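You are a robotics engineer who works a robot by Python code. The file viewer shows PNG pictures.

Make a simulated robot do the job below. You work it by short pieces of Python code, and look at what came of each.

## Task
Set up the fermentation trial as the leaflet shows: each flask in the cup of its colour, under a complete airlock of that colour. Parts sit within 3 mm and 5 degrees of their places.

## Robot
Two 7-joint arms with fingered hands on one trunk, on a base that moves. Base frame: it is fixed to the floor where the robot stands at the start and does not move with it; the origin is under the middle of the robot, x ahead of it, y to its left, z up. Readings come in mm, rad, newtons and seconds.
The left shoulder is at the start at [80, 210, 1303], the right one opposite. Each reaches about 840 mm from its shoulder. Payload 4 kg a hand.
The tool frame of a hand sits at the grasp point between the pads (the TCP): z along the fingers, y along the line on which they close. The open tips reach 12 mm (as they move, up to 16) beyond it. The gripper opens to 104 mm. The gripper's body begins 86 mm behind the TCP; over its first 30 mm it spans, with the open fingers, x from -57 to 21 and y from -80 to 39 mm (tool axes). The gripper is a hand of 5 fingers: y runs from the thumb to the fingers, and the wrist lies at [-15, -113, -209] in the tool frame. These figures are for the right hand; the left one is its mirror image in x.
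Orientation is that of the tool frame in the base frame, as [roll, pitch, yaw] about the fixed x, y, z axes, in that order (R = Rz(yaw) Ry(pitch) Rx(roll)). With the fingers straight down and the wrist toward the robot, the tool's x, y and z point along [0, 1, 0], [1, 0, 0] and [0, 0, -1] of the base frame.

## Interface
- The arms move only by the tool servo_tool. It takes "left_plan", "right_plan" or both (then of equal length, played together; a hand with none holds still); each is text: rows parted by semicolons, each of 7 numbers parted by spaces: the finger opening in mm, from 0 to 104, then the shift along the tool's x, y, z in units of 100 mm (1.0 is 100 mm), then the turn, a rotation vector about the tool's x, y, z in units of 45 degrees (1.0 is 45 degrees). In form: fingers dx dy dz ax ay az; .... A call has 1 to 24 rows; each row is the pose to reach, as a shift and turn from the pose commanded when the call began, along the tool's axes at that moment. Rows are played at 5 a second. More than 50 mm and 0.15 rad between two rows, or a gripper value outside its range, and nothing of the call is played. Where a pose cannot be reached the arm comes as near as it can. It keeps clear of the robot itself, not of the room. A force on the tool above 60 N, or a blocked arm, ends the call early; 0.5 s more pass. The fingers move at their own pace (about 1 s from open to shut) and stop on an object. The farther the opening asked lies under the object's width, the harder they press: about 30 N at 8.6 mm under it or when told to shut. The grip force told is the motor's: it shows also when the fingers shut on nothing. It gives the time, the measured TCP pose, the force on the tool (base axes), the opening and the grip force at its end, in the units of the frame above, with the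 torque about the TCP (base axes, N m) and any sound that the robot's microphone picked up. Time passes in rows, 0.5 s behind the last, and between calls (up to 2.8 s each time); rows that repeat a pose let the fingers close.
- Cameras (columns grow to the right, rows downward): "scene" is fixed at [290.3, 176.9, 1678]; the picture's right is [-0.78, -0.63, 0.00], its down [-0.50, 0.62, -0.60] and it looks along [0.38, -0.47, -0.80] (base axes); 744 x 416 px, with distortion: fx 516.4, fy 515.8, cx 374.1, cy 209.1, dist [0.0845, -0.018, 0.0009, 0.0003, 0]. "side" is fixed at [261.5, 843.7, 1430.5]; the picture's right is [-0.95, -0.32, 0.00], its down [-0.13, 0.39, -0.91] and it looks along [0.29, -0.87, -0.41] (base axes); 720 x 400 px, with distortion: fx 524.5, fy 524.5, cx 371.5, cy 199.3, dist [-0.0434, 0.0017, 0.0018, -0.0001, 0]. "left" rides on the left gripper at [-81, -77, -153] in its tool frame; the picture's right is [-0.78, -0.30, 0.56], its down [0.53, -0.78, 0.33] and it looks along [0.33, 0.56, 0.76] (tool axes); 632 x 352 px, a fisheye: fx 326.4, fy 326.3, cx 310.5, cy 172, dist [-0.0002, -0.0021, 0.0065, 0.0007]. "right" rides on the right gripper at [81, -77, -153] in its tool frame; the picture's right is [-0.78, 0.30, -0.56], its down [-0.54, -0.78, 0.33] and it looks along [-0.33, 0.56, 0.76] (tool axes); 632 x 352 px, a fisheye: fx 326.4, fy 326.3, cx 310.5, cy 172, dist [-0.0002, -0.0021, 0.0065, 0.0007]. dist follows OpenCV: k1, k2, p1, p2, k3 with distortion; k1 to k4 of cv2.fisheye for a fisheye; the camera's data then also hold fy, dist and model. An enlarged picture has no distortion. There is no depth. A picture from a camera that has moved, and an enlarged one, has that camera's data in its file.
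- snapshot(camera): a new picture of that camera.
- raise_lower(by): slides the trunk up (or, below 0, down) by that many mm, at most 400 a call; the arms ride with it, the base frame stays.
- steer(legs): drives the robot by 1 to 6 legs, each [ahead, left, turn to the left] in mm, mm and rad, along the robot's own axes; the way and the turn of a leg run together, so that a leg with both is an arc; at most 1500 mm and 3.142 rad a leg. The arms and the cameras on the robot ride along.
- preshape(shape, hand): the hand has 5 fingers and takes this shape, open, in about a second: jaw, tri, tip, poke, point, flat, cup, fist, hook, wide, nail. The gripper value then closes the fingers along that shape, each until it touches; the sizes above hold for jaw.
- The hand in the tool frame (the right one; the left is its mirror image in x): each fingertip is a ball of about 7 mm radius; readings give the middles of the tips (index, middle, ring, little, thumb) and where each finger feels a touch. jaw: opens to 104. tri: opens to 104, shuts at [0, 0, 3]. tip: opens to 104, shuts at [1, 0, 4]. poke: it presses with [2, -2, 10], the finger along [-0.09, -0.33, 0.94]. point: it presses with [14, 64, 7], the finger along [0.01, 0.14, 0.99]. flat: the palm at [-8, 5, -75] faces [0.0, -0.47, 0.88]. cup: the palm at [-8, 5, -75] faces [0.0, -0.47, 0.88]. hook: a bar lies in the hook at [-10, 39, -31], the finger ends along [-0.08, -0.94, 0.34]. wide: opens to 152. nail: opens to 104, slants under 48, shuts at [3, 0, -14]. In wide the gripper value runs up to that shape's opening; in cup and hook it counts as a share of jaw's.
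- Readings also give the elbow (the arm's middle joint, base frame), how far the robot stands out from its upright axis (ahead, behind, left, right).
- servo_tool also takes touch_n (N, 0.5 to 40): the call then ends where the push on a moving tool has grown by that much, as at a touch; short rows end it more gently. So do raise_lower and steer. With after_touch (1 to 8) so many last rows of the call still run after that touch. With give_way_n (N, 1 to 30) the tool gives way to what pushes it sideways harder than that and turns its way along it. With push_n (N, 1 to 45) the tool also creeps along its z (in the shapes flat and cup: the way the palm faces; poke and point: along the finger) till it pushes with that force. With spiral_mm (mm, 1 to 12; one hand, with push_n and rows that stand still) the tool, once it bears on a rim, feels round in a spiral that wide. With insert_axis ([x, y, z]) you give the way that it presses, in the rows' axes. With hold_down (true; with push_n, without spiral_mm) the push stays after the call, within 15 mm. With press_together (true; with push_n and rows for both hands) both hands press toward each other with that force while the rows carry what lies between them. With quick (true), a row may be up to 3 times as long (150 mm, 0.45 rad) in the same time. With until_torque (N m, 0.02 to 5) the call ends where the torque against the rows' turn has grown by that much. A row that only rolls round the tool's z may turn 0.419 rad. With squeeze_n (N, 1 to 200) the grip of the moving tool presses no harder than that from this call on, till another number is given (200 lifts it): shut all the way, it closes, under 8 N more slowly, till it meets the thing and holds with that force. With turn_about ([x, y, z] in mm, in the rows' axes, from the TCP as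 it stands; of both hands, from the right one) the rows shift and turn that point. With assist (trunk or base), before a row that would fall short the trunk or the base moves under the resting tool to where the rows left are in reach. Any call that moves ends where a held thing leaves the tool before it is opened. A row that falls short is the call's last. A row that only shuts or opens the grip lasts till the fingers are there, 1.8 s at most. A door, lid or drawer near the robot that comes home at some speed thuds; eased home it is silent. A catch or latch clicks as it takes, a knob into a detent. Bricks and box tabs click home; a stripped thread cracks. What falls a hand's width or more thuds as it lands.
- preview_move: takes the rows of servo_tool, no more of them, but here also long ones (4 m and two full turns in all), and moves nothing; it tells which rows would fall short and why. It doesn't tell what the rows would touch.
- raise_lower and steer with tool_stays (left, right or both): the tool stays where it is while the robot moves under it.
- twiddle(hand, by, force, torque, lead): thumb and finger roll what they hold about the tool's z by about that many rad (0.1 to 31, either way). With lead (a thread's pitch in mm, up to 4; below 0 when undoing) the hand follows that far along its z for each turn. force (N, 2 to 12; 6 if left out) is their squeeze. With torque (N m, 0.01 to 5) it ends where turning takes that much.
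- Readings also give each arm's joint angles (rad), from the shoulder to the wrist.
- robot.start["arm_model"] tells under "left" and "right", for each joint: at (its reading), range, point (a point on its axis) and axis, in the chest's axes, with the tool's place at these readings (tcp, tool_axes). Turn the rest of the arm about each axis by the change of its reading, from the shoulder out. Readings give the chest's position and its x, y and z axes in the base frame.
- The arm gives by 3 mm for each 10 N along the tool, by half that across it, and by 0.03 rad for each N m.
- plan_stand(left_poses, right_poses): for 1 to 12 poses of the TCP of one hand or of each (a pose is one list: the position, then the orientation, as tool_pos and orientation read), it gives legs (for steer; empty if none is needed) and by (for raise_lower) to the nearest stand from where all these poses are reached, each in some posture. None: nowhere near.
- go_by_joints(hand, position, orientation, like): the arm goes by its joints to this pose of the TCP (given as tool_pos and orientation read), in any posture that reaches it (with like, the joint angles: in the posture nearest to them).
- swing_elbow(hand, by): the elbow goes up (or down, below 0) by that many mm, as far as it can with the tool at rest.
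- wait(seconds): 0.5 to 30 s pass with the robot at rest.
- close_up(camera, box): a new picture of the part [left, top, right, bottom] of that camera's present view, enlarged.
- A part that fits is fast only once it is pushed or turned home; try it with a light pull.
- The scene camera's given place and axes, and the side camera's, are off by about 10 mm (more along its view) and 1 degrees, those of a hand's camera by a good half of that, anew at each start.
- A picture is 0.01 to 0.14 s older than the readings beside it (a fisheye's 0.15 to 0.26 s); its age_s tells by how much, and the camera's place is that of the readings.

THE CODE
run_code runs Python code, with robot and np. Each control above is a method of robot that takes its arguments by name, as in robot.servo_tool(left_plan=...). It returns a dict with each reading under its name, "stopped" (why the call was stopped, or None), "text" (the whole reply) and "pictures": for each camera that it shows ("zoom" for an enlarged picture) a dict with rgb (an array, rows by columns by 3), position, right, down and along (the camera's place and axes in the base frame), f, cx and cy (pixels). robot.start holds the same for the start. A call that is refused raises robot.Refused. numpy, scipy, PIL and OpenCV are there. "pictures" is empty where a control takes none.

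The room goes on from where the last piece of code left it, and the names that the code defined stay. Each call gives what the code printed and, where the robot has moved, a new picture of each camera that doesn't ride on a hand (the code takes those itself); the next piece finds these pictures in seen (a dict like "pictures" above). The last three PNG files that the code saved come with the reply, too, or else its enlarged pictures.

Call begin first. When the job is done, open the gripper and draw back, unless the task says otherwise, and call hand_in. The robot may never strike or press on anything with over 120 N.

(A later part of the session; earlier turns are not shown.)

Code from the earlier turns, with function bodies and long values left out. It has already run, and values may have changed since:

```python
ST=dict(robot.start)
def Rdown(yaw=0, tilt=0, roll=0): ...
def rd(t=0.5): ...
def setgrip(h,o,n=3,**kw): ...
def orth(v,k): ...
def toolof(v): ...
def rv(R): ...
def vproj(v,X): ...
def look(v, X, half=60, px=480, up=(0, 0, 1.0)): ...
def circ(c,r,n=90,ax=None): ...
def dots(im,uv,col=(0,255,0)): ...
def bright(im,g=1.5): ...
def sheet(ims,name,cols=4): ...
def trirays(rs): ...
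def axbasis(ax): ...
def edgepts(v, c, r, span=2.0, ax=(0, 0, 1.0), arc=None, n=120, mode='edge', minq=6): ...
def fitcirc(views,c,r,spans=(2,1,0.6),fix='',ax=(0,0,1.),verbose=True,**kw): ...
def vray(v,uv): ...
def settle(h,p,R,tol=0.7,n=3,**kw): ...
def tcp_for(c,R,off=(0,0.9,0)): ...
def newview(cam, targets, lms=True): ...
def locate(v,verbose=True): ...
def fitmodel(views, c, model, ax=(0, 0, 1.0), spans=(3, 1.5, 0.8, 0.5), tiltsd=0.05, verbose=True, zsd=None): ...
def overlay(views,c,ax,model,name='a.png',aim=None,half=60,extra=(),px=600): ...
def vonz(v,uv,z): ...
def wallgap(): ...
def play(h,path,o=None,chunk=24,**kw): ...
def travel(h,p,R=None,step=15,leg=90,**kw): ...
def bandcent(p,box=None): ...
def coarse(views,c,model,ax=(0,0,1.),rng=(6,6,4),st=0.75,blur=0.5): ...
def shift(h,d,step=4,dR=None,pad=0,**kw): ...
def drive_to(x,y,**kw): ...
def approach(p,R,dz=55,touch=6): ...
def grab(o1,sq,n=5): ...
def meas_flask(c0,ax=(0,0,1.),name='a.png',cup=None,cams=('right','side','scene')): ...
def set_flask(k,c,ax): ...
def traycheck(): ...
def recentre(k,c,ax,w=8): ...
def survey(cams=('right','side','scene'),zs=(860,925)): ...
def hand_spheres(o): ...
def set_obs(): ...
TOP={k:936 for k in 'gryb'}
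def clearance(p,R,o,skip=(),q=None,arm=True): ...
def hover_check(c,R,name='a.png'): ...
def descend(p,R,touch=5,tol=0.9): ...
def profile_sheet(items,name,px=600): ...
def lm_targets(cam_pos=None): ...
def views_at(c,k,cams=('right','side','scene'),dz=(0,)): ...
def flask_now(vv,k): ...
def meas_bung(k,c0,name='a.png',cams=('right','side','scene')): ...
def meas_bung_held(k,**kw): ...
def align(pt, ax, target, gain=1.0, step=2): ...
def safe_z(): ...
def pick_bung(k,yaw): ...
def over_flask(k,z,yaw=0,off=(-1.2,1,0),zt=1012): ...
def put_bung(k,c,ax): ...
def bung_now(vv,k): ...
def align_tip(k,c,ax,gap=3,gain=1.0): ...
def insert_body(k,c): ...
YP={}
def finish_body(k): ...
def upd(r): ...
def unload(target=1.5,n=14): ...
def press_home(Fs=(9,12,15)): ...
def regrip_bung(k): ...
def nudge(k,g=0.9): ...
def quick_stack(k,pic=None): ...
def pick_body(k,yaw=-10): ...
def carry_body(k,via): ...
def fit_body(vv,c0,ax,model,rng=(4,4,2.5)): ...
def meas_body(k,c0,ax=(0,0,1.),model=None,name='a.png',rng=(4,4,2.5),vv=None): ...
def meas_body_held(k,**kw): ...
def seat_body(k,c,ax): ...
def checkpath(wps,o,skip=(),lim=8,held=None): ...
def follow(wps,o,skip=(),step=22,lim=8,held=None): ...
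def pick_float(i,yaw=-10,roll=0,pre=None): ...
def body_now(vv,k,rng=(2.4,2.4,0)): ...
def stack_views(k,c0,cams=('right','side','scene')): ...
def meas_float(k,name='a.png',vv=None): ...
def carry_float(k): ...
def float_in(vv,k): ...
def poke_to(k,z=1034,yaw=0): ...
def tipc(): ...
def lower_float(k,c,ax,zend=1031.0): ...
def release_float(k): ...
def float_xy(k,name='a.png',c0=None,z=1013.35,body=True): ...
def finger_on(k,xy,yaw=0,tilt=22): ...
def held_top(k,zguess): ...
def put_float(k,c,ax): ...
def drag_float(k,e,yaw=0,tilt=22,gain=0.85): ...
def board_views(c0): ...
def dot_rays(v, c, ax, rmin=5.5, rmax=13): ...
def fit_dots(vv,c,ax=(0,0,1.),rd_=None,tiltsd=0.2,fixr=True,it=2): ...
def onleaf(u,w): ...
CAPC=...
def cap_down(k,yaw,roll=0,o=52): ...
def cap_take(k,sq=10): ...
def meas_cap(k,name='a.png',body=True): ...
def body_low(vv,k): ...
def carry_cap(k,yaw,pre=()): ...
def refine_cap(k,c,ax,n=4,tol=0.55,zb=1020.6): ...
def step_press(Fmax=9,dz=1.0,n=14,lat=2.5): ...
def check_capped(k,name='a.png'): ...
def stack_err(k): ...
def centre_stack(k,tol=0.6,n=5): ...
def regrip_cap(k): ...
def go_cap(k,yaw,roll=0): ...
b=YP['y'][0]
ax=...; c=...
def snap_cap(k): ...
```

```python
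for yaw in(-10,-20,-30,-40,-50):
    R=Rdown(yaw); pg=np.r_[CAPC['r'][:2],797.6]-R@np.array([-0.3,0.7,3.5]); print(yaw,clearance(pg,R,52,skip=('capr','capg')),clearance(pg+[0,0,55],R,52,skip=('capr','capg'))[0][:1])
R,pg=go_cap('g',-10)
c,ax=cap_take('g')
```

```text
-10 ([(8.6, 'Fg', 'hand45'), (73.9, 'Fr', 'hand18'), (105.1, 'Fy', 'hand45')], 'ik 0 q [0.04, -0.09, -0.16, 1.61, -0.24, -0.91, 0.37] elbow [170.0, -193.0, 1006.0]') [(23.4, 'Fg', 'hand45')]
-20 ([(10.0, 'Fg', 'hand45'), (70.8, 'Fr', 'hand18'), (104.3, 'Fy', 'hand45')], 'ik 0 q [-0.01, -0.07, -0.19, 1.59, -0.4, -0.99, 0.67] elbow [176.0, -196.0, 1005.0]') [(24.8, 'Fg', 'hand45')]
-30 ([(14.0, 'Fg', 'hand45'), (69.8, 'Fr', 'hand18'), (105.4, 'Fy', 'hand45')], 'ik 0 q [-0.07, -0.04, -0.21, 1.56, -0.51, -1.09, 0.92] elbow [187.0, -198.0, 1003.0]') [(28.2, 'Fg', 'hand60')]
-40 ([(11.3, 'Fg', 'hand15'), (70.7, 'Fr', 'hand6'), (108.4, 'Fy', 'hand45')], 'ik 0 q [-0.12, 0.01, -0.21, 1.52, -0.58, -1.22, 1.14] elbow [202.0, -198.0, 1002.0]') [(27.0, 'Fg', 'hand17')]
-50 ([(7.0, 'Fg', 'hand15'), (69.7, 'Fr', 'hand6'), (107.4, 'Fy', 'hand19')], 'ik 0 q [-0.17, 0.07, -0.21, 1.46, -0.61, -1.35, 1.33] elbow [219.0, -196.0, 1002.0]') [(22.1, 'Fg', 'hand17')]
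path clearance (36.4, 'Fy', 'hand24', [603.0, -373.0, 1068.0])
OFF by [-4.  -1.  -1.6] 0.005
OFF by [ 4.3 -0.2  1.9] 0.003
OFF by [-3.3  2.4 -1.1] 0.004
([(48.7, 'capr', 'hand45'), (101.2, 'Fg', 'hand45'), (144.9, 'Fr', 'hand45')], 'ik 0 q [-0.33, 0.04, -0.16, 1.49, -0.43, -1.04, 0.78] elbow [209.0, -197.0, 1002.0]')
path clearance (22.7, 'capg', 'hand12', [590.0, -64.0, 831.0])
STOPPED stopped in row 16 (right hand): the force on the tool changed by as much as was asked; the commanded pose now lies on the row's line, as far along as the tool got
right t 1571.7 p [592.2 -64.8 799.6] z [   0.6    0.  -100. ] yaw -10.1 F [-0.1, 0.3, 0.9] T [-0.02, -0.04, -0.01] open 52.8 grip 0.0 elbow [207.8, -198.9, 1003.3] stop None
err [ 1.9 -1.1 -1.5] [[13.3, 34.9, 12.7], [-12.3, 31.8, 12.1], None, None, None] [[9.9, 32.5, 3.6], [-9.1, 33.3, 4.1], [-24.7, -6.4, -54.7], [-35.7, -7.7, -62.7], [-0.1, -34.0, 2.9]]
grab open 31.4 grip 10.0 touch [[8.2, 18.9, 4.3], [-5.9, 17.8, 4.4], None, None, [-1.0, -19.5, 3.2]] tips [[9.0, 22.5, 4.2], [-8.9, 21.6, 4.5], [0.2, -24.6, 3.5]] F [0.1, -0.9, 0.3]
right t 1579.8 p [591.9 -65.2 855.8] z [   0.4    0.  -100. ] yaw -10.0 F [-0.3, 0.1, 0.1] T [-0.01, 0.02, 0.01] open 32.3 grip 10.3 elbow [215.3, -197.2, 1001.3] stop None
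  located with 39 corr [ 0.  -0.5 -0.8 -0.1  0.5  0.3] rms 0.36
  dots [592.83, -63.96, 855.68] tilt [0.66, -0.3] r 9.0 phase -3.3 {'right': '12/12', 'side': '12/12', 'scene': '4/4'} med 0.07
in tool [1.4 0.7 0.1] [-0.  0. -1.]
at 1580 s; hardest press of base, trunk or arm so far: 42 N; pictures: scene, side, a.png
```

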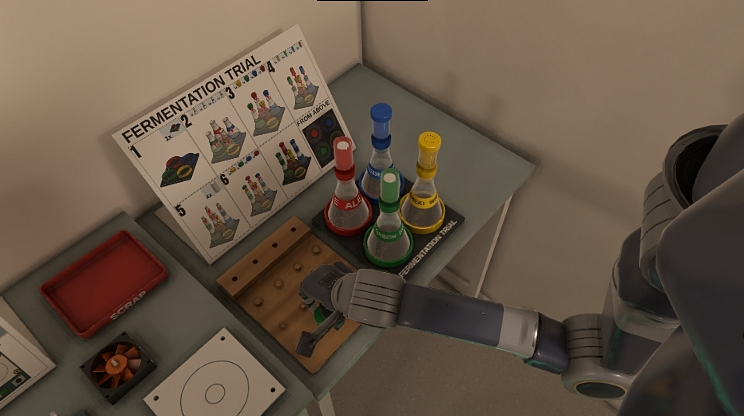

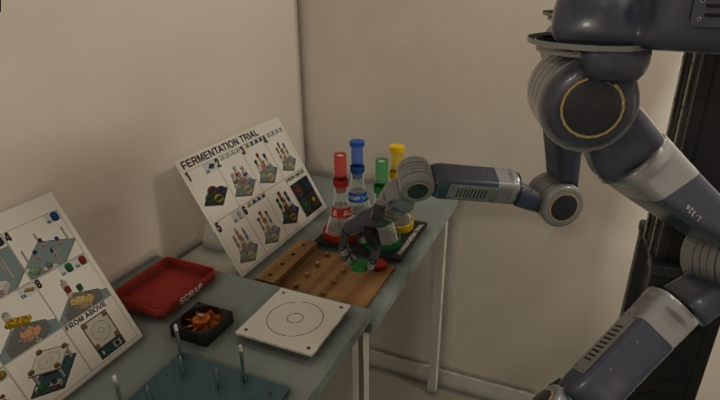

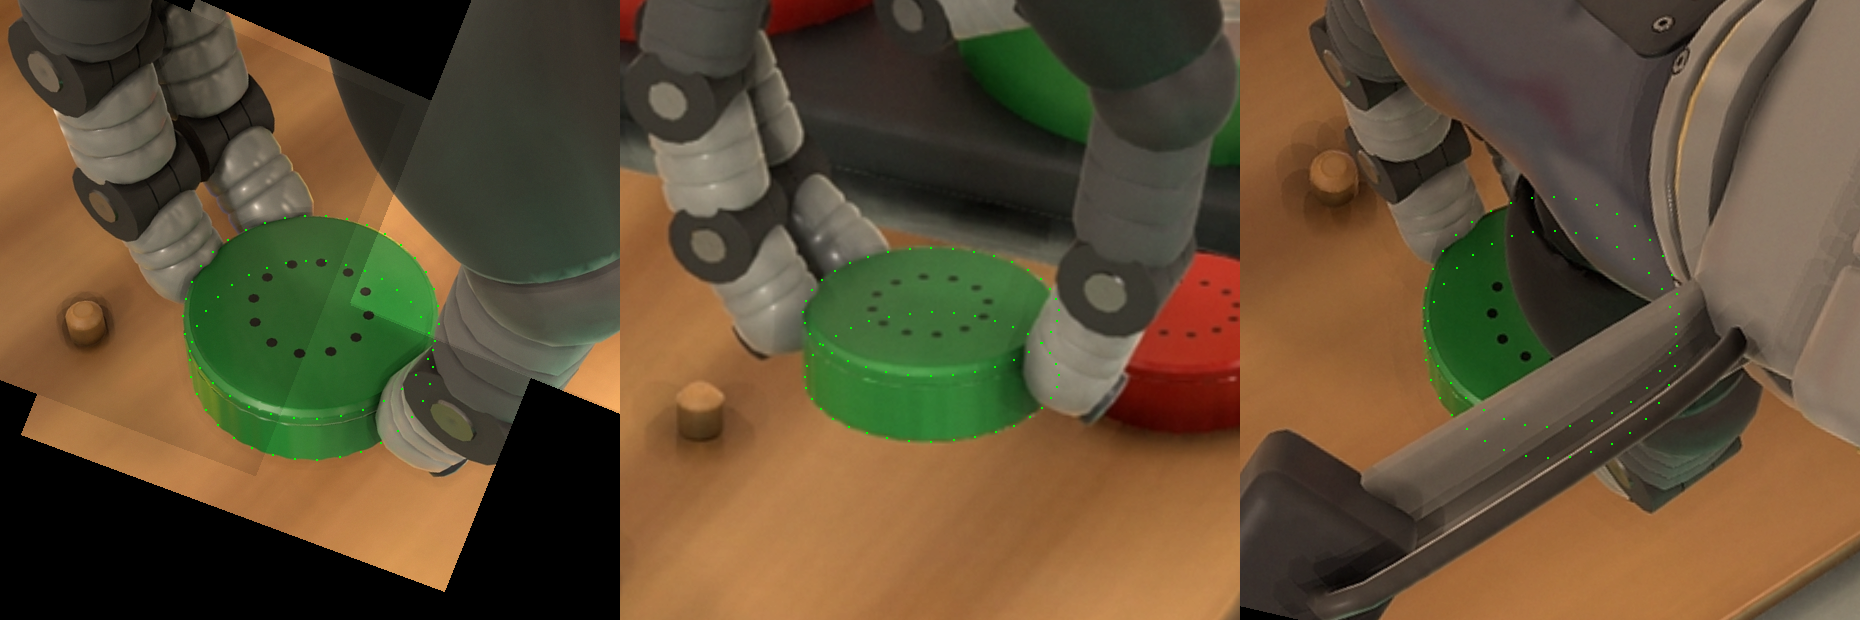

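```python
def seat_cap(k,c,ax):
    b=YP[k][0]; e=(c-ax*12.6)-np.r_[b[:2],1021.5]
    shift('right',[-e[0]*0.6,-e[1]*0.6,-e[2]],step=0.7); rd()
    c,ax,vv=meas_cap(k,'b.png')
    for i in range(5):
        e=(c-ax*12.6)-np.r_[YP[k][0][:2]-[0.15,0],1021.0]
        if np.linalg.norm(e[:2])<0.9: break
        shift('right',[-e[0]*0.5,-e[1]*0.5,-e[2]*0.4],step=0.4,touch_n=2); rd()
        c,ax,vv=meas_cap(k,'b.png')
    else: return c,ax
    r=shift('right',[-e[0]*0.4,-e[1]*0.4,-(c[2]-1019.1-10.8)],step=0.4,touch_n=1.5); rd(); print(ST['right_mean force'])
    c,ax,vv=meas_cap(k,'b.png')
    if c[2]-1019.1<12.2:
        e=(c-ax*6)[:2]-YP[k][0][:2]
        r=shift('right',[-e[0]*0.4,-e[1]*0.4,-10],step=0.6,touch_n=2); rd(); print(ST['right_mean force'])
        c,ax,vv=meas_cap(k)
    return c,ax
c,ax,vv=carry_cap('g',-11)
c,ax=seat_cap('g',c,ax)
```

```text
path clearance (29.1, 'Fg', 'held', [616.0, -246.0, 1062.0])
right t 1592.9 p [ 609.  -269.6 1037.4] z [  -0.5    0.6 -100. ] yaw -11.0 F [0.4, 0.0, -0.1] T [0.02, -0.01, 0.04] open 30.7 grip 9.8 elbow [310.7, -203.6, 1017.2] stop None
[0.129, 0.384, 0.138, 1.998, 0.007, -1.74, -0.08]
  located with 33 corr [ 0.2  0.3 -0.2 -0.9  1.4 -0.3] rms 0.34
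  dots [609.82, -268.64, 1038.3] tilt [0.06, -0.91] r 9.0 phase -2.4 {'right': '12/12', 'side': '12/12', 'scene': '12/12'} med 0.23
  model [610.24, -269.14, 1018.96] tilt deg [0.01, -0.0] inliers {0: '47/49', 1: '56/56', 2: '16/22', 3: '39/45', 10: '22/28', 11: '47/49', 12: '11/18', 13: '44/44', 20: '54/55', 21: '56/56', 22: '15/18', 23: '36/38'}
  body g err to cup [-0.4 -0.4]
cap bottom err [-0.4  0.7] top above rim 19.2
  located with 32 corr [ 0.8 -0.  -0.6 -0.3  1.1  0.4] rms 0.32
  dots [609.71, -267.89, 1033.69] tilt [0.13, -0.91] r 9.0 phase -2.7 {'right': '12/12', 'side': '12/12', 'scene': '12/12'} med 0.09
  model [610.22, -269.08, 1019.02] tilt deg [0.01, -0.01] inliers {0: '47/50', 1: '56/56', 2: '17/22', 3: '39/44', 10: '23/30', 11: '45/47', 12: '10/18', 13: '44/44', 20: '53/55', 21: '56/56', 22: '14/19', 23: '35/38'}
  body g err to cup [-0.4 -0.3]
cap bottom err [-0.5  1.4] top above rim 14.59
  located with 33 corr [ 1.1  0.2 -0.1  0.1  1.3 -0.3] rms 0.35
  dots [609.52, -268.74, 1033.51] tilt [0.22, -0.92] r 9.0 phase -2.7 {'right': '12/12', 'side': '12/12', 'scene': '12/12'} med 0.17
  model [610.42, -269.16, 1018.92] tilt deg [0.15, -0.0] inliers {0: '48/51', 1: '57/57', 2: '14/22', 3: '40/47', 10: '18/32', 11: '45/49', 12: '11/18', 13: '46/46', 20: '55/55', 21: '54/55', 22: '14/19', 23: '39/41'}
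  body g err to cup [-0.2 -0.4]
cap bottom err [-1.   0.6] top above rim 14.41
  located with 33 corr [ 1.1  0.2  0.1 -0.2  1.  -0.2] rms 0.33
  dots [609.87, -268.64, 1033.27] tilt [1.0, 1.08] r 9.0 phase -2.8 {'right': '12/12', 'side': '12/12', 'scene': '12/12'} med 0.16
  model [610.26, -269.19, 1018.94] tilt deg [0.01, -0.01] inliers {0: '48/51', 1: '57/57', 2: '16/22', 3: '39/43', 10: '20/26', 11: '47/49', 12: '12/17', 13: '45/45', 20: '56/56', 21: '55/56', 22: '13/19', 23: '41/43'}
  body g err to cup [-0.4 -0.4]
cap bottom err [-0.6  0.3] top above rim 14.17
[-0.03, -0.41, -0.24]
  located with 33 corr [-0.   0.4 -0.2  0.   2.1  0.4] rms 0.3
  dots [610.88, -269.68, 1030.08] tilt [1.38, 0.84] r 9.0 phase -1.6 {'right': '12/12', 'side': '12/12', 'scene': '11/11'} med 0.14
  model [610.23, -269.26, 1018.89] tilt deg [0.01, -0.01] inliers {0: '47/51', 1: '56/56', 2: '18/22', 3: '39/40', 10: '23/27', 11: '48/52', 12: '12/17', 13: '45/45', 20: '54/54', 21: '55/56', 22: '16/18', 23: '45/45'}
  body g err to cup [-0.4 -0.5]
cap bottom err [ 0.3 -0.6] top above rim 10.98
[0.72, -0.29, 1.12]
  located with 32 corr [ 0.2  0.4  0.6 -0.3  2.3 -0.7] rms 0.37
  dots [609.8, -268.82, 1022.6] tilt [0.53, 0.1] r 9.0 phase -2.4 {'right': '12/12', 'side': '12/12', 'scene': '9/9'} med 0.13
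  model [610.04, -269.19, 1018.9] tilt deg [-0.06, -0.0] inliers {0: '49/53', 1: '57/57', 2: '21/22', 3: '39/48', 10: '18/21', 11: '49/51', 12: '13/18', 13: '41/45', 20: '55/55', 21: '55/56', 22: '17/19', 23: '38/38'}
  body g err to cup [-0.6 -0.4]
cap bottom err [-0.4  0.4] top above rim 3.5
at 1605 s; hardest press of base, trunk or arm so far: 42 N; pictures: scene, side, b.png, a.png
```

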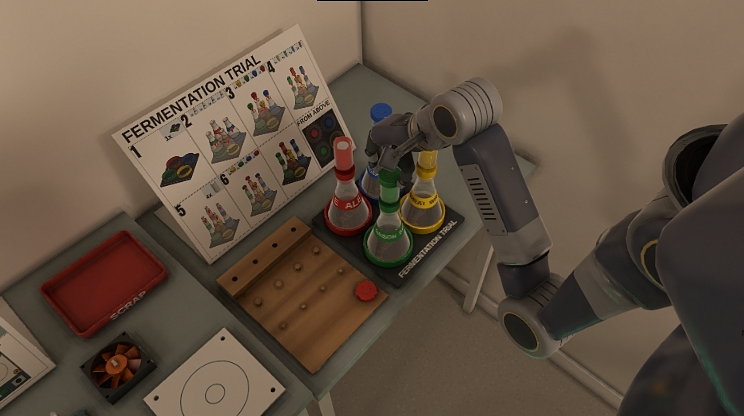

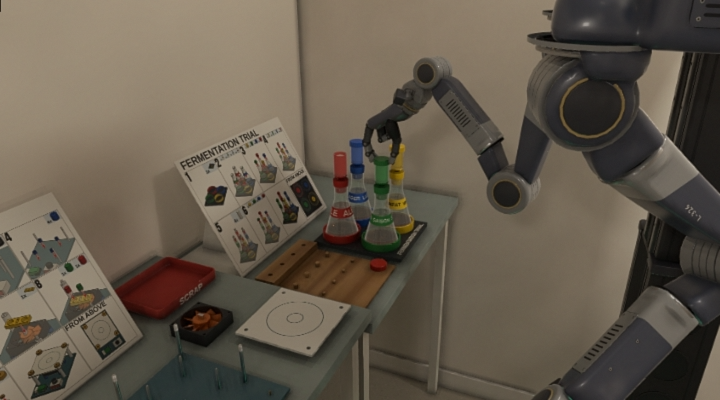

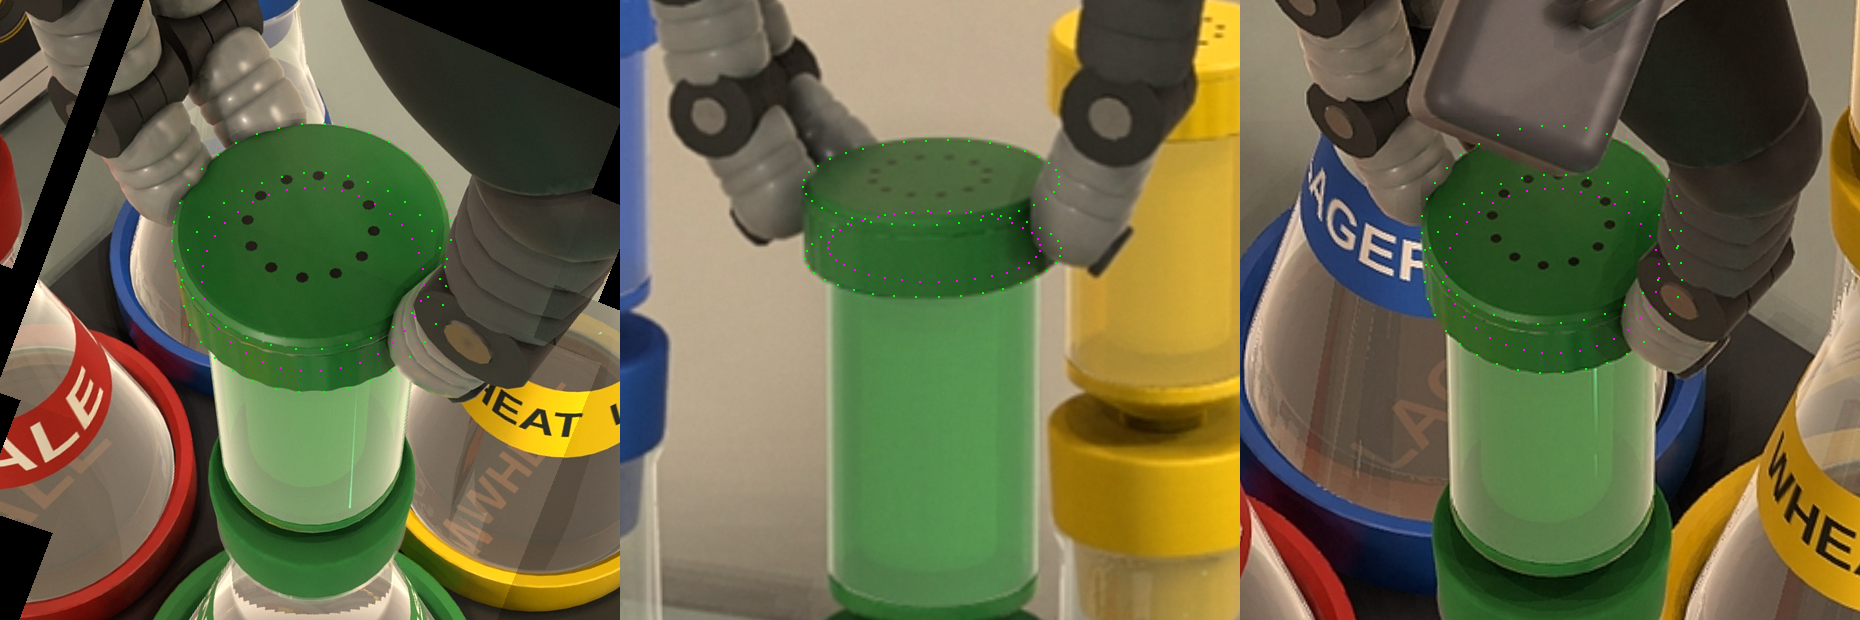

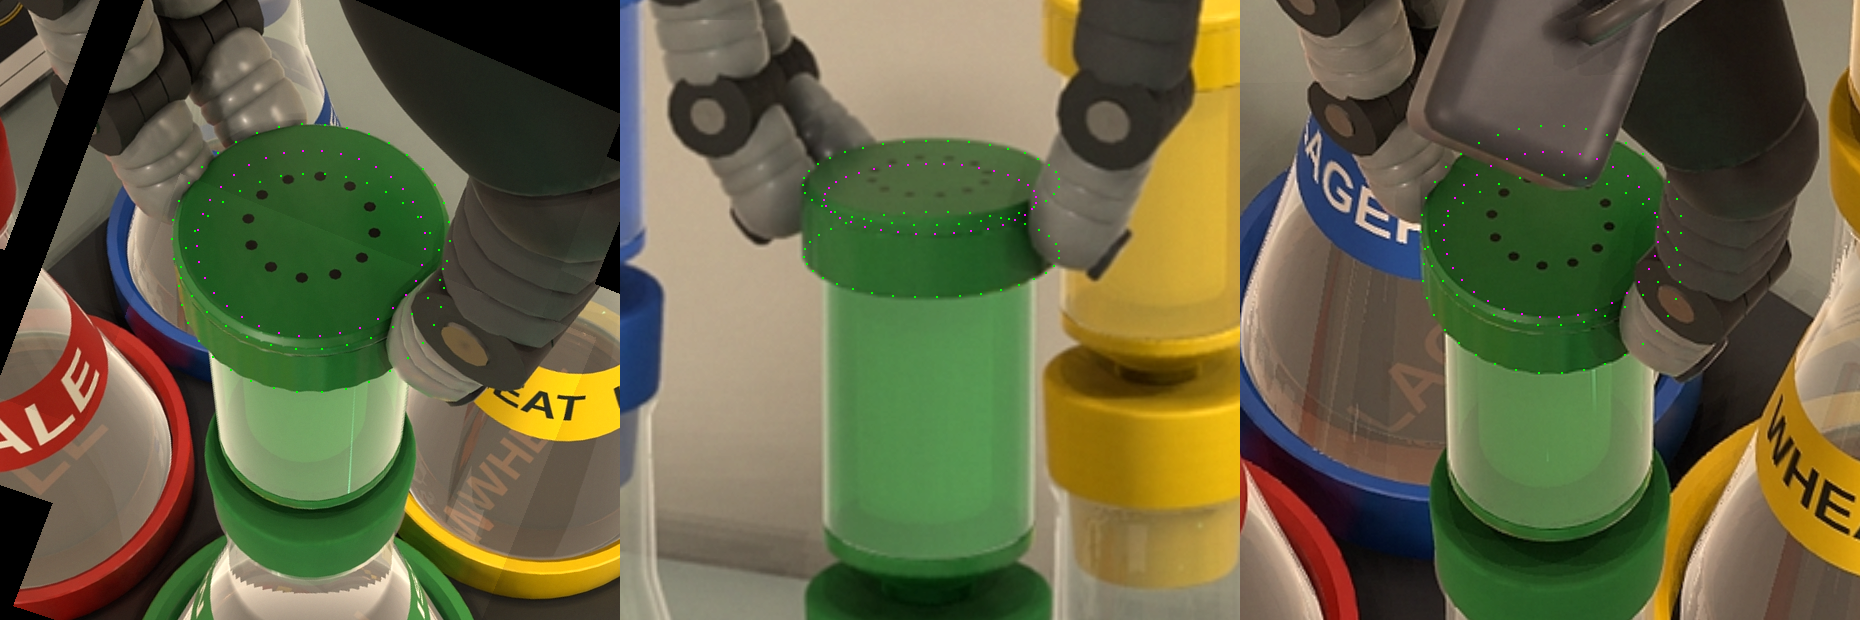

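```python
ok=snap_cap('g')
```

```text
0 [ 610.4 -269.8 1020.3] [0.1, -0.41, 4.82] 30.5
   1 [ 610.7 -269.9 1020.2] [-0.91, 0.03, 5.14] 30.5
   2 [ 610.3 -269.8 1020. ] [-0.33, -0.82, 7.26] 30.6
   3 [ 610.3 -269.9 1019.8] [-0.25, -0.34, 8.47] 30.6
   4 [ 609.5 -268.3 1020.2] [-0.16, -0.2, 9.2] 31.8
  HEARD snap at 1615.4
  ! heard: snap
   5 [ 609.5 -268.  1019.9] [-0.52, -0.12, 10.62] 31.8
snapped True
-0.35
[0.14, -0.21, -0.84]
   g flask z 795.59 bung z 953.63 flask err [-1. -1.] bung err [-1. -1.]
  located with 34 corr [ 0.1 -1.3  0.3  0.1 -0.9  0.5] rms 0.35
  dots [609.77, -269.21, 1022.81] tilt [-0.09, 0.05] r 9.0 phase -1.6 {'right': '12/12', 'side': '12/12', 'scene': '12/12'} med 0.18
  model [609.85, -269.43, 1019.08] tilt deg [0.01, 0.0] inliers {0: '47/51', 1: '56/56', 2: '12/23', 3: '40/48', 10: '15/27', 11: '48/49', 12: '17/19', 13: '53/53', 20: '53/55', 21: '55/56', 22: '15/19', 23: '41/43'}
  body g err to cup [-0.8 -0.7]
  cap rel body [-0.1  0.2  3.7] rel cup [-0.9 -0.4]
   g flask z 795.6 bung z 953.64 flask err [-0.9 -0.9] bung err [-0.9 -0.8]
at 1627 s; hardest press of base, trunk or arm so far: 42 N; pictures: scene, side, a.png, b.png
```

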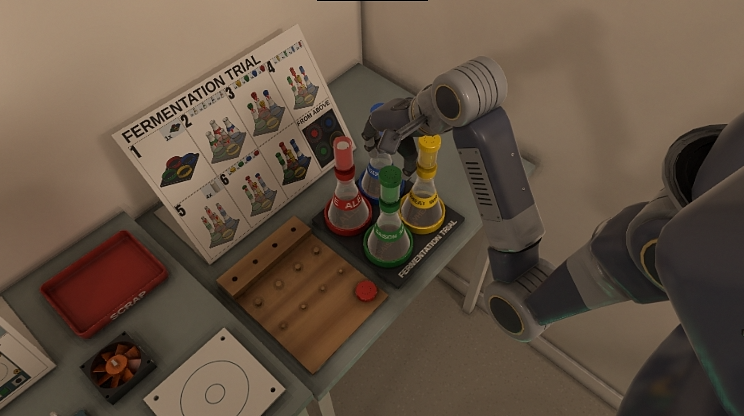

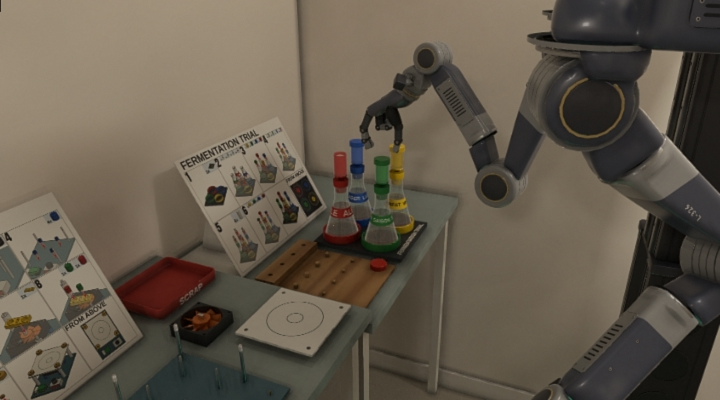

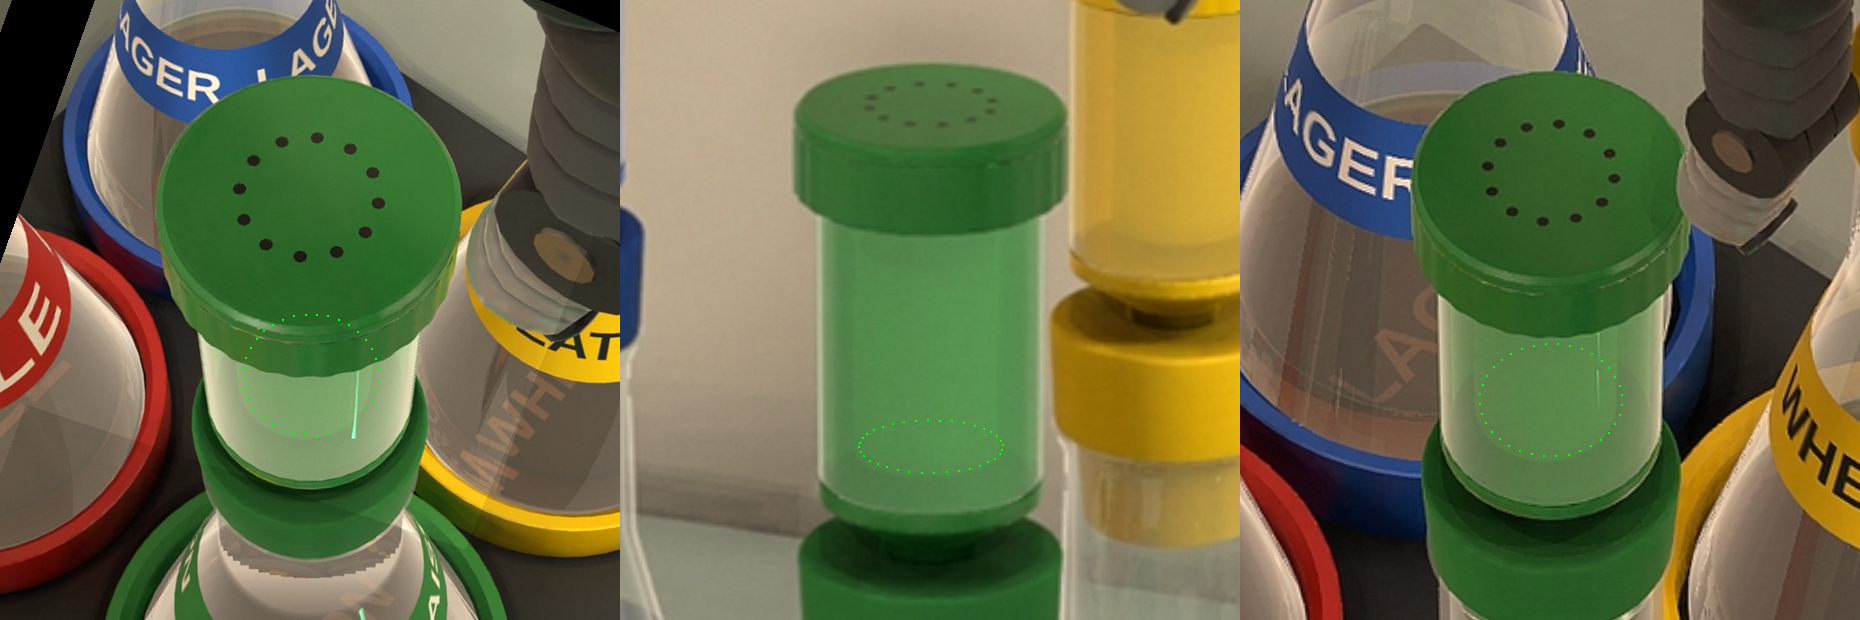

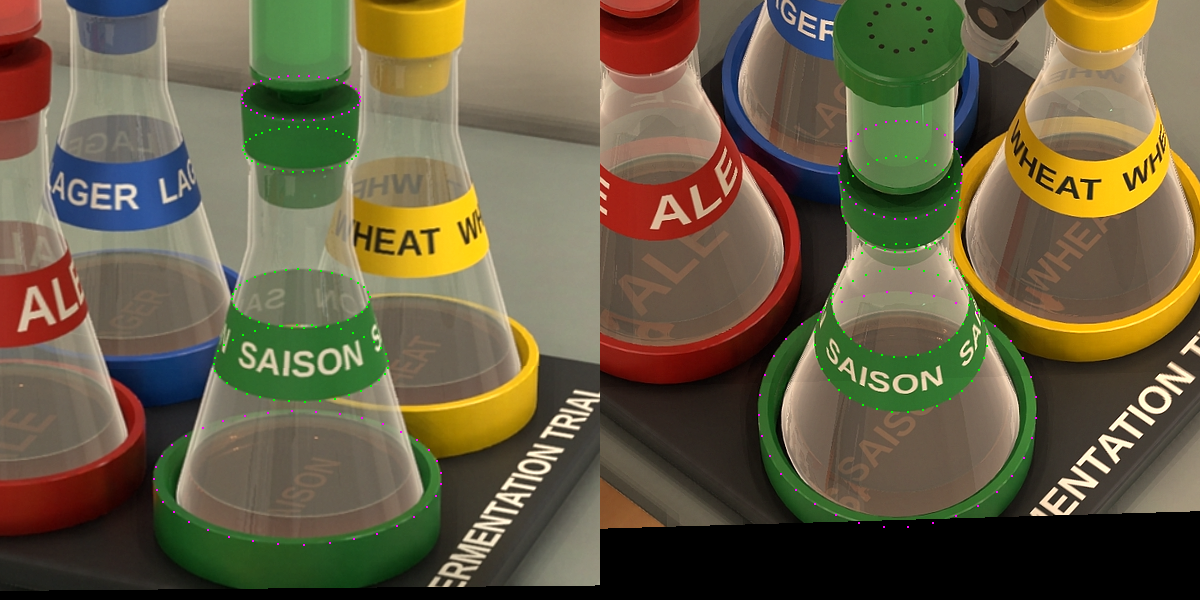

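```python
R,pg=go_cap('r',-32)
c,ax=cap_take('r')
```

```text
path clearance (36.1, 'Fg', 'hand12', [610.0, -268.0, 1068.0])
OFF by [ 3.6  1.4 -1.5] 0.006
([(15.1, 'Fg', 'hand45'), (69.8, 'Fr', 'hand18'), (105.9, 'Fy', 'hand45')], 'ik 0 q [-0.24, -0.02, -0.05, 1.55, -0.52, -1.12, 0.97] elbow [190.0, -199.0, 1003.0]')
path clearance (22.0, 'Fg', 'hand45', [583.0, -163.0, 831.0])
STOPPED stopped in row 16 (right hand): the force on the tool changed by as much as was asked; the commanded pose now lies on the row's line, as far along as the tool got
right t 1647.7 p [ 585.1 -164.5  799.1] z [   0.4    0.3 -100. ] yaw -32.0 F [-0.5, 0.1, 1.2] T [0.01, -0.01, 0.0] open 52.4 grip 0.0 elbow [190.0, -199.4, 1003.5] stop None
err [ 1.8 -1.4 -2. ] [None, [-8.9, 32.0, 12.3], None, None, [4.3, -39.4, 11.7]] [[8.7, 33.5, 4.7], [-8.7, 32.5, 3.2], [-25.1, -6.8, -56.3], [-36.3, -8.0, -61.8], [-0.3, -34.1, 2.9]]
grab open 31.9 grip 9.5 touch [[8.0, 17.8, 4.6], [-7.1, 17.3, 3.3], None, None, [1.2, -20.3, 2.4]] tips [[9.6, 22.2, 4.3], [-8.2, 21.5, 4.2], [0.4, -24.9, 3.3]] F [-0.2, 0.5, -0.1]
right t 1655.4 p [ 583.7 -163.5  855.4] z [   0.4    0.3 -100. ] yaw -31.9 F [0.8, 0.3, -0.6] T [-0.02, -0.03, -0.01] open 31.9 grip 10.2 elbow [193.1, -197.3, 1002.7] stop None
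  located with 3 corr [ 0.3 -0.1 -0.1 -0.   0.  -0.2] rms 0.43
  dots [584.06, -162.55, 857.13] tilt [0.45, 0.47] r 9.0 phase -5.0 {'right': '12/12', 'side': '12/12', 'scene': '1/2'} med 0.22
in tool [ 1.  -0.2 -1.7] [ 0.  0. -1.]
at 1655 s; hardest press of base, trunk or arm so far: 42 N; pictures: scene, side, a.png
```

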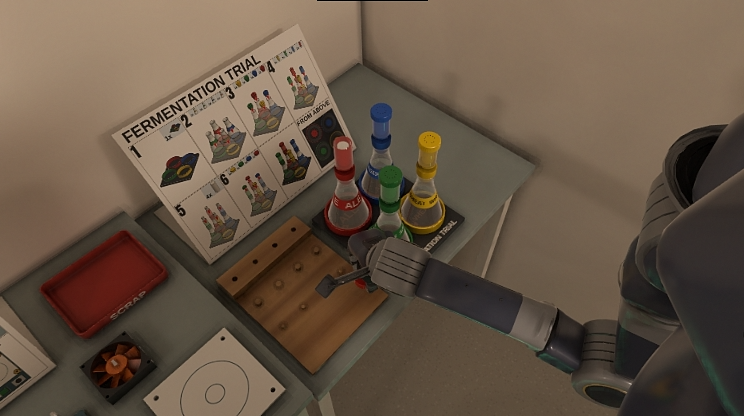

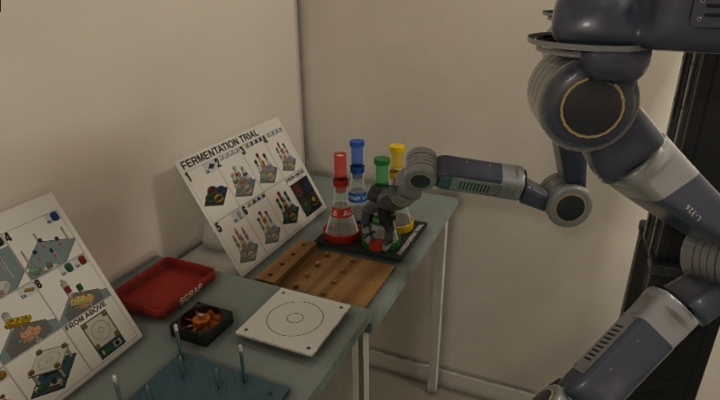

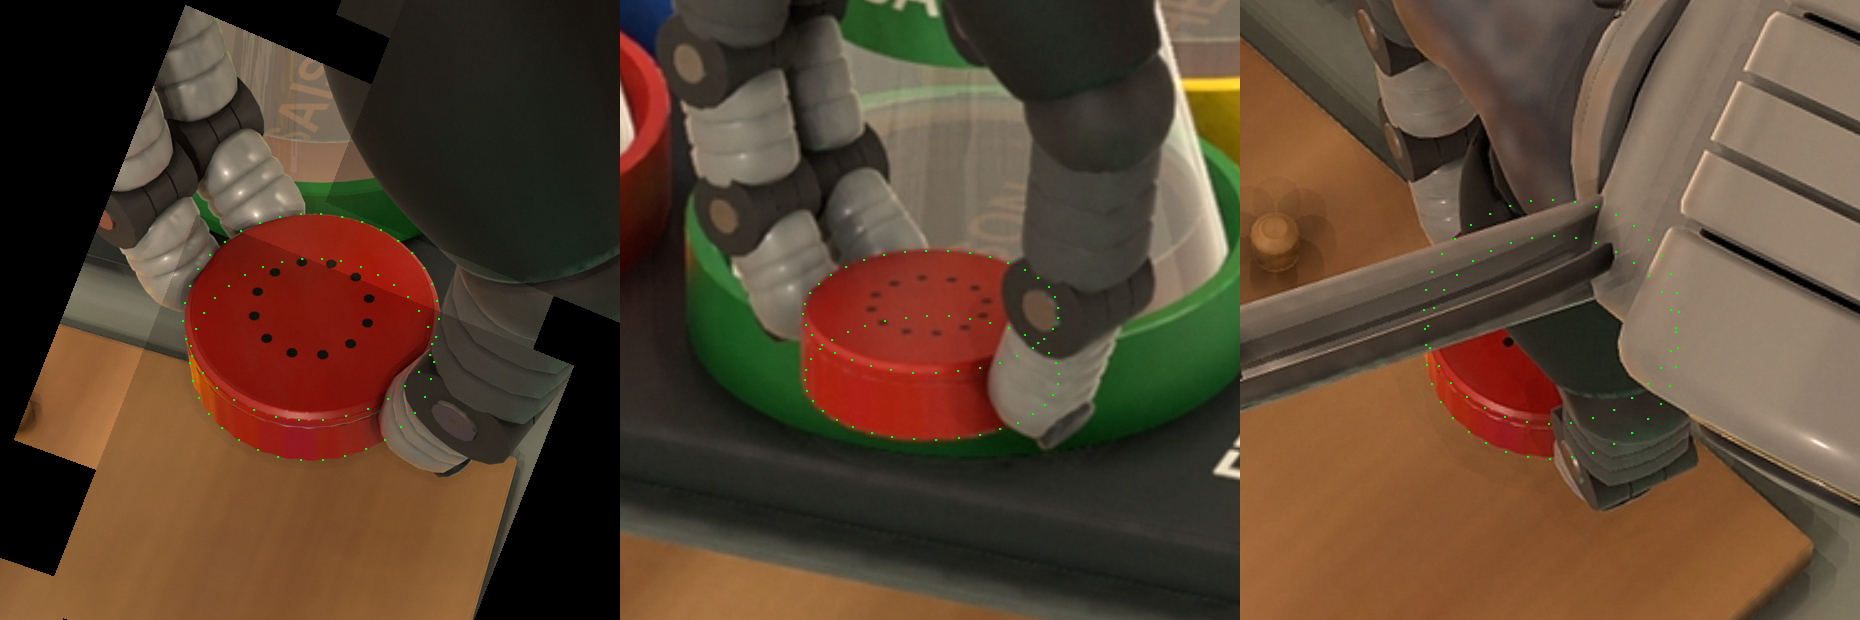

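```python
c,ax,vv=carry_cap('r',-2,pre=[([584,-110,885],Rdown(-32))])
c,ax=seat_cap('r',c,ax)
```

```text
path clearance (29.1, 'Fr', 'held', [713.0, -255.0, 1062.0])
right t 1668.6 p [ 717.8 -277.3 1037. ] z [  -0.1    0.2 -100. ] yaw -1.8 F [0.0, 0.2, -0.5] T [0.0, 0.04, -0.02] open 32.1 grip 10.0 elbow [385.0, -223.8, 1054.7] stop None
[0.178, 0.661, 0.086, 1.546, 0.093, -1.576, -0.208]
  located with 22 corr [ 0.3  0.2 -0.5  0.6  0.4 -2. ] rms 0.35
  dots [718.46, -276.01, 1038.72] tilt [0.38, 0.05] r 9.0 phase -4.9 {'right': '12/12', 'side': '12/12', 'scene': '12/12'} med 0.11
  model [719.82, -277.08, 1019.1] tilt deg [0.01, -0.0] inliers {0: '49/51', 1: '57/57', 2: '21/22', 3: '45/48', 10: '13/16', 11: '46/49', 12: '12/20', 13: '48/53', 20: '55/55', 21: '54/54', 22: '18/21', 23: '54/54'}
  body r err to cup [-0.4 -0.3]
cap bottom err [-1.4  1.1] top above rim 19.62
  located with 20 corr [-0.2 -0.3 -0.4  1.2 -0.1 -1. ] rms 0.42
  dots [719.63, -277.19, 1035.28] tilt [0.42, -0.23] r 9.0 phase -5.2 {'right': '12/12', 'side': '12/12', 'scene': '12/12'} med 0.09
  model [719.99, -277.1, 1018.91] tilt deg [0.01, 0.0] inliers {0: '48/50', 1: '57/57', 2: '22/22', 3: '45/52', 10: '11/19', 11: '48/48', 12: '17/20', 13: '53/53', 20: '55/55', 21: '54/55', 22: '18/21', 23: '53/53'}
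  body r err to cup [-0.2 -0.3]
cap bottom err [-0.4 -0. ] top above rim 16.18
[-0.19, 0.01, 0.34]
  located with 19 corr [-0.5 -0.6 -0.3  1.3 -1.2 -0.5] rms 0.52
  dots [719.41, -275.9, 1028.68] tilt [0.4, -0.12] r 9.0 phase -5.1 {'right': '12/12', 'side': '12/12', 'scene': '12/12'} med 0.1
  model [719.82, -276.97, 1019.15] tilt deg [0.01, 0.01] inliers {0: '47/50', 1: '56/56', 2: '22/22', 3: '45/49', 10: '14/18', 11: '45/47', 12: '13/21', 13: '47/51', 20: '55/55', 21: '54/55', 22: '20/23', 23: '53/53'}
  body r err to cup [-0.4 -0.2]
cap bottom err [-0.5  1.1] top above rim 9.58
STOPPED stopped in row 15 (right hand): the force on the tool changed by as much as was asked; the commanded pose now lies on the row's line, as far along as the tool got
[0.07, -0.14, -0.04]
  located with 19 corr [ 0.2 -0.7  0.1  0.9 -0.9 -1.6] rms 0.5
  dots [718.51, -277.17, 1022.55] tilt [0.33, 0.04] r 9.0 phase -4.7 {'right': '12/12', 'side': '12/12', 'scene': '12/12'} med 0.06
  model [719.9, -277.06, 1018.96] tilt deg [0.01, 0.01] inliers {0: '48/50', 1: '57/57', 2: '22/22', 3: '46/52', 10: '14/24', 11: '49/50', 12: '16/20', 13: '54/54', 20: '55/55', 21: '54/55', 22: '20/23', 23: '52/52'}
  body r err to cup [-0.3 -0.2]
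cap bottom err [-1.5 -0.1] top above rim 3.45
at 1679 s; hardest press of base, trunk or arm so far: 42 N; pictures: scene, side, b.png, a.png
```

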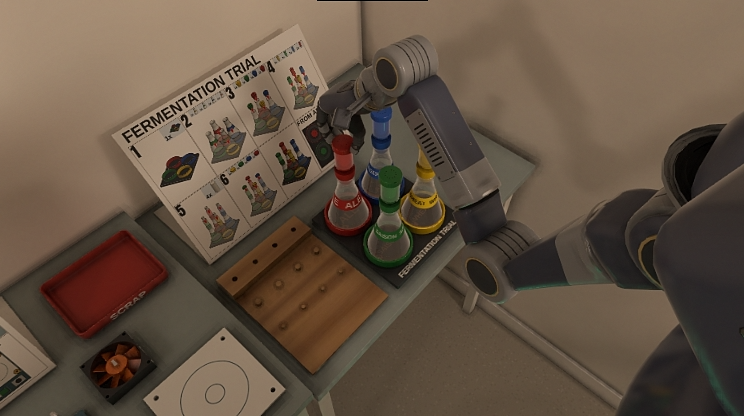

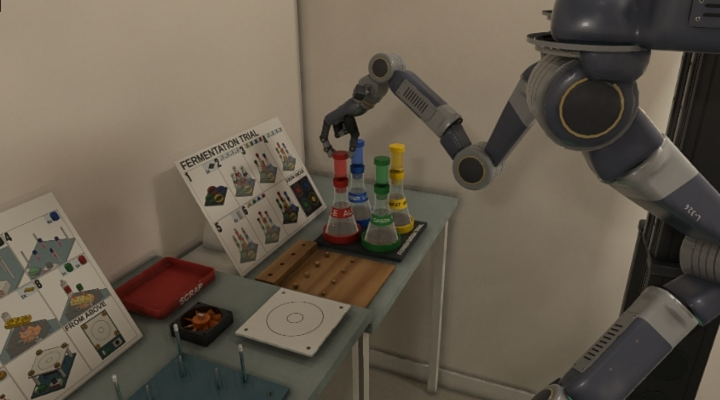

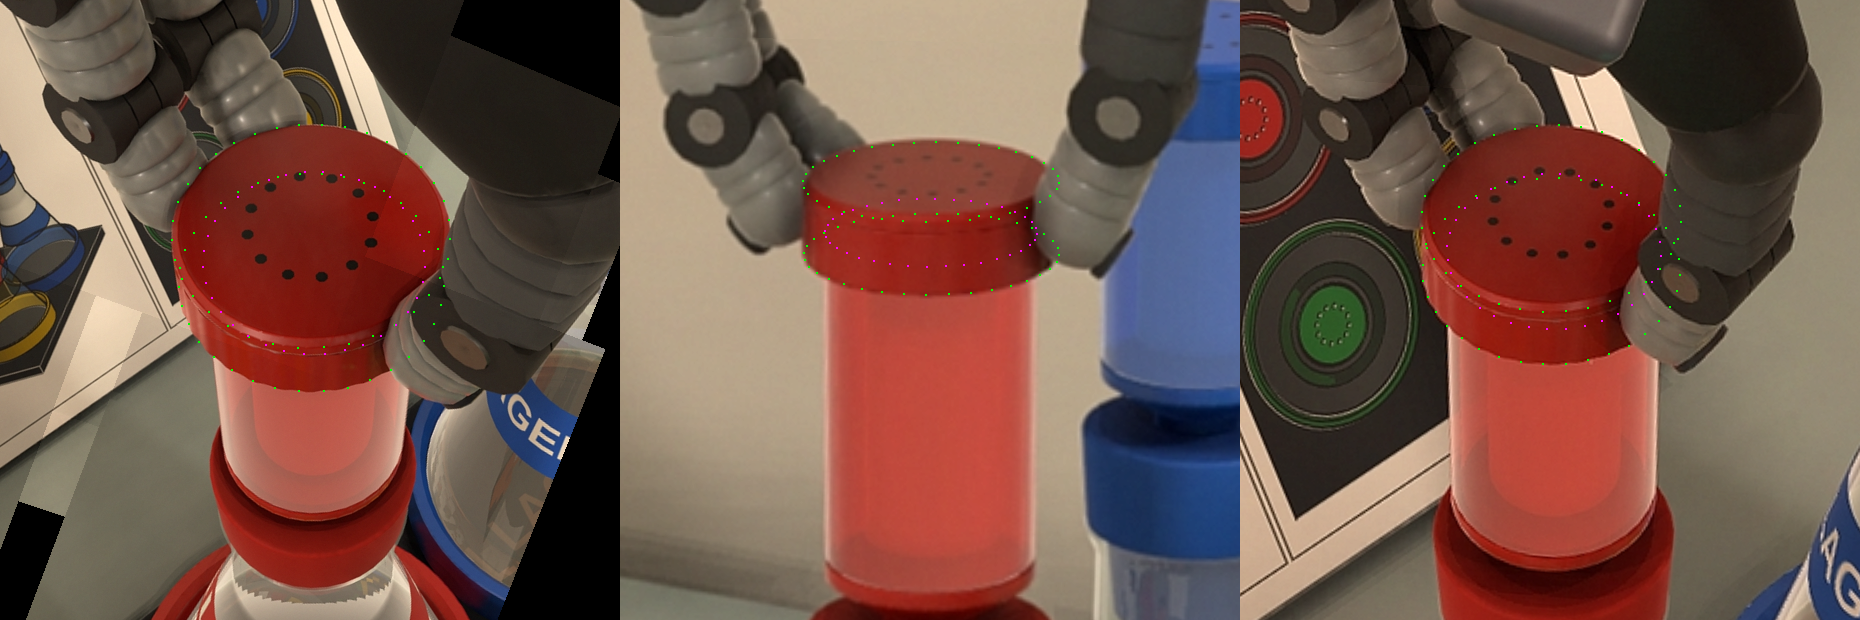

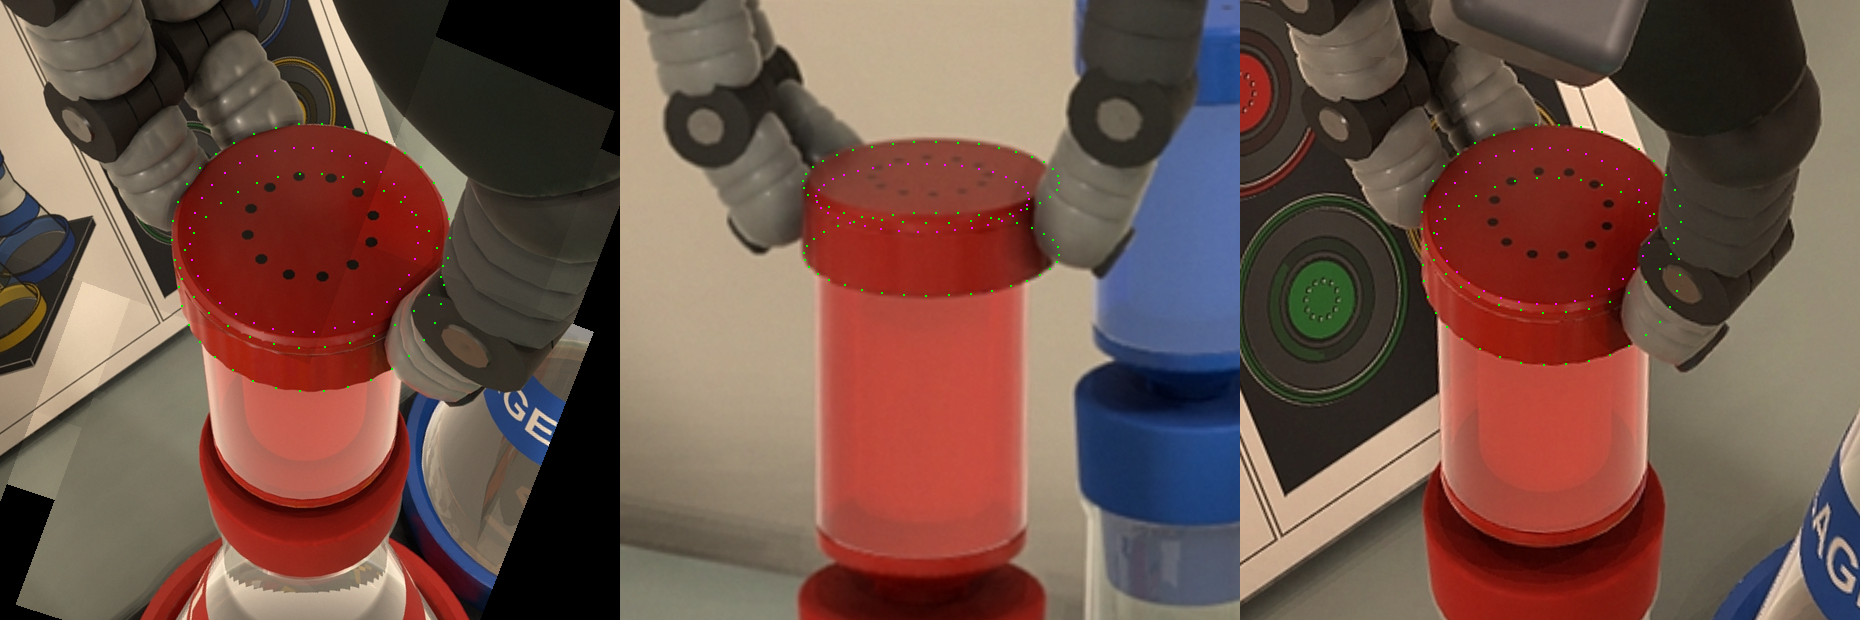

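```python
shift('right',[0.9,0,0],step=0.3); rd(); c,ax,vv=meas_cap('r')
ok=snap_cap('r')
```

```text
located with 19 corr [-0.5  0.5 -0.1  0.4 -0.1 -2.5] rms 0.33
  dots [721.1, -276.95, 1023.15] tilt [0.48, 0.19] r 9.0 phase -4.7 {'right': '6/12', 'side': '12/12', 'scene': '12/12'} med 0.18
  model [719.93, -277.23, 1018.88] tilt deg [0.01, -0.01] inliers {0: '49/51', 1: '56/56', 2: '20/24', 3: '46/46', 10: '11/20', 11: '46/48', 12: '18/21', 13: '53/53', 20: '55/55', 21: '54/54', 22: '19/23', 23: '54/54'}
  body r err to cup [-0.3 -0.4]
cap bottom err [1.1 0.2] top above rim 4.05
   0 [ 719.8 -277.5 1021.4] [0.09, -0.09, 0.3] 31.3
   1 [ 719.9 -277.2 1021.1] [-0.19, -0.41, 2.94] 31.3
   2 [ 721.5 -275.9 1019.3] [-0.67, -0.66, 4.37] 31.3
   3 [ 721.4 -275.9 1018.9] [-0.48, -0.93, 7.63] 31.4
   4 [ 719.8 -276.6 1019.5] [-0.13, -0.24, 7.83] 31.4
  HEARD snap at 1690.7
  ! heard: snap
   5 [ 721.9 -277.4 1018. ] [-1.1, 0.18, 10.55] 31.6
snapped True
0.18
[-0.41, 0.38, 0.16]
   r flask z 795.71 bung z 953.8 flask err [-0.3 -0.2] bung err [ 0.1 -0.3]
  located with 22 corr [-0.3 -0.1 -0.3  1.8 -0.6  1.2] rms 0.52
  dots [720.08, -276.8, 1022.81] tilt [0.02, -0.02] r 9.0 phase -5.0 {'right': '12/12', 'side': '12/12', 'scene': '12/12'} med 0.25
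  model [720.21, -277.04, 1019.03] tilt deg [0.0, 0.0] inliers {0: '46/50', 1: '54/56', 2: '21/24', 3: '44/51', 10: '10/16', 11: '46/49', 12: '18/20', 13: '50/50', 20: '45/54', 21: '52/55', 22: '18/22', 23: '54/54'}
  body r err to cup [-0.  -0.2]
  cap rel body [-0.1  0.2  3.8] rel cup [-0.2  0. ]
   r flask z 795.65 bung z 953.72 flask err [-0.3 -0.2] bung err [-0.2 -0.2]
at 1701 s; hardest press of base, trunk or arm so far: 42 N; pictures: scene, side, a.png, b.png
```

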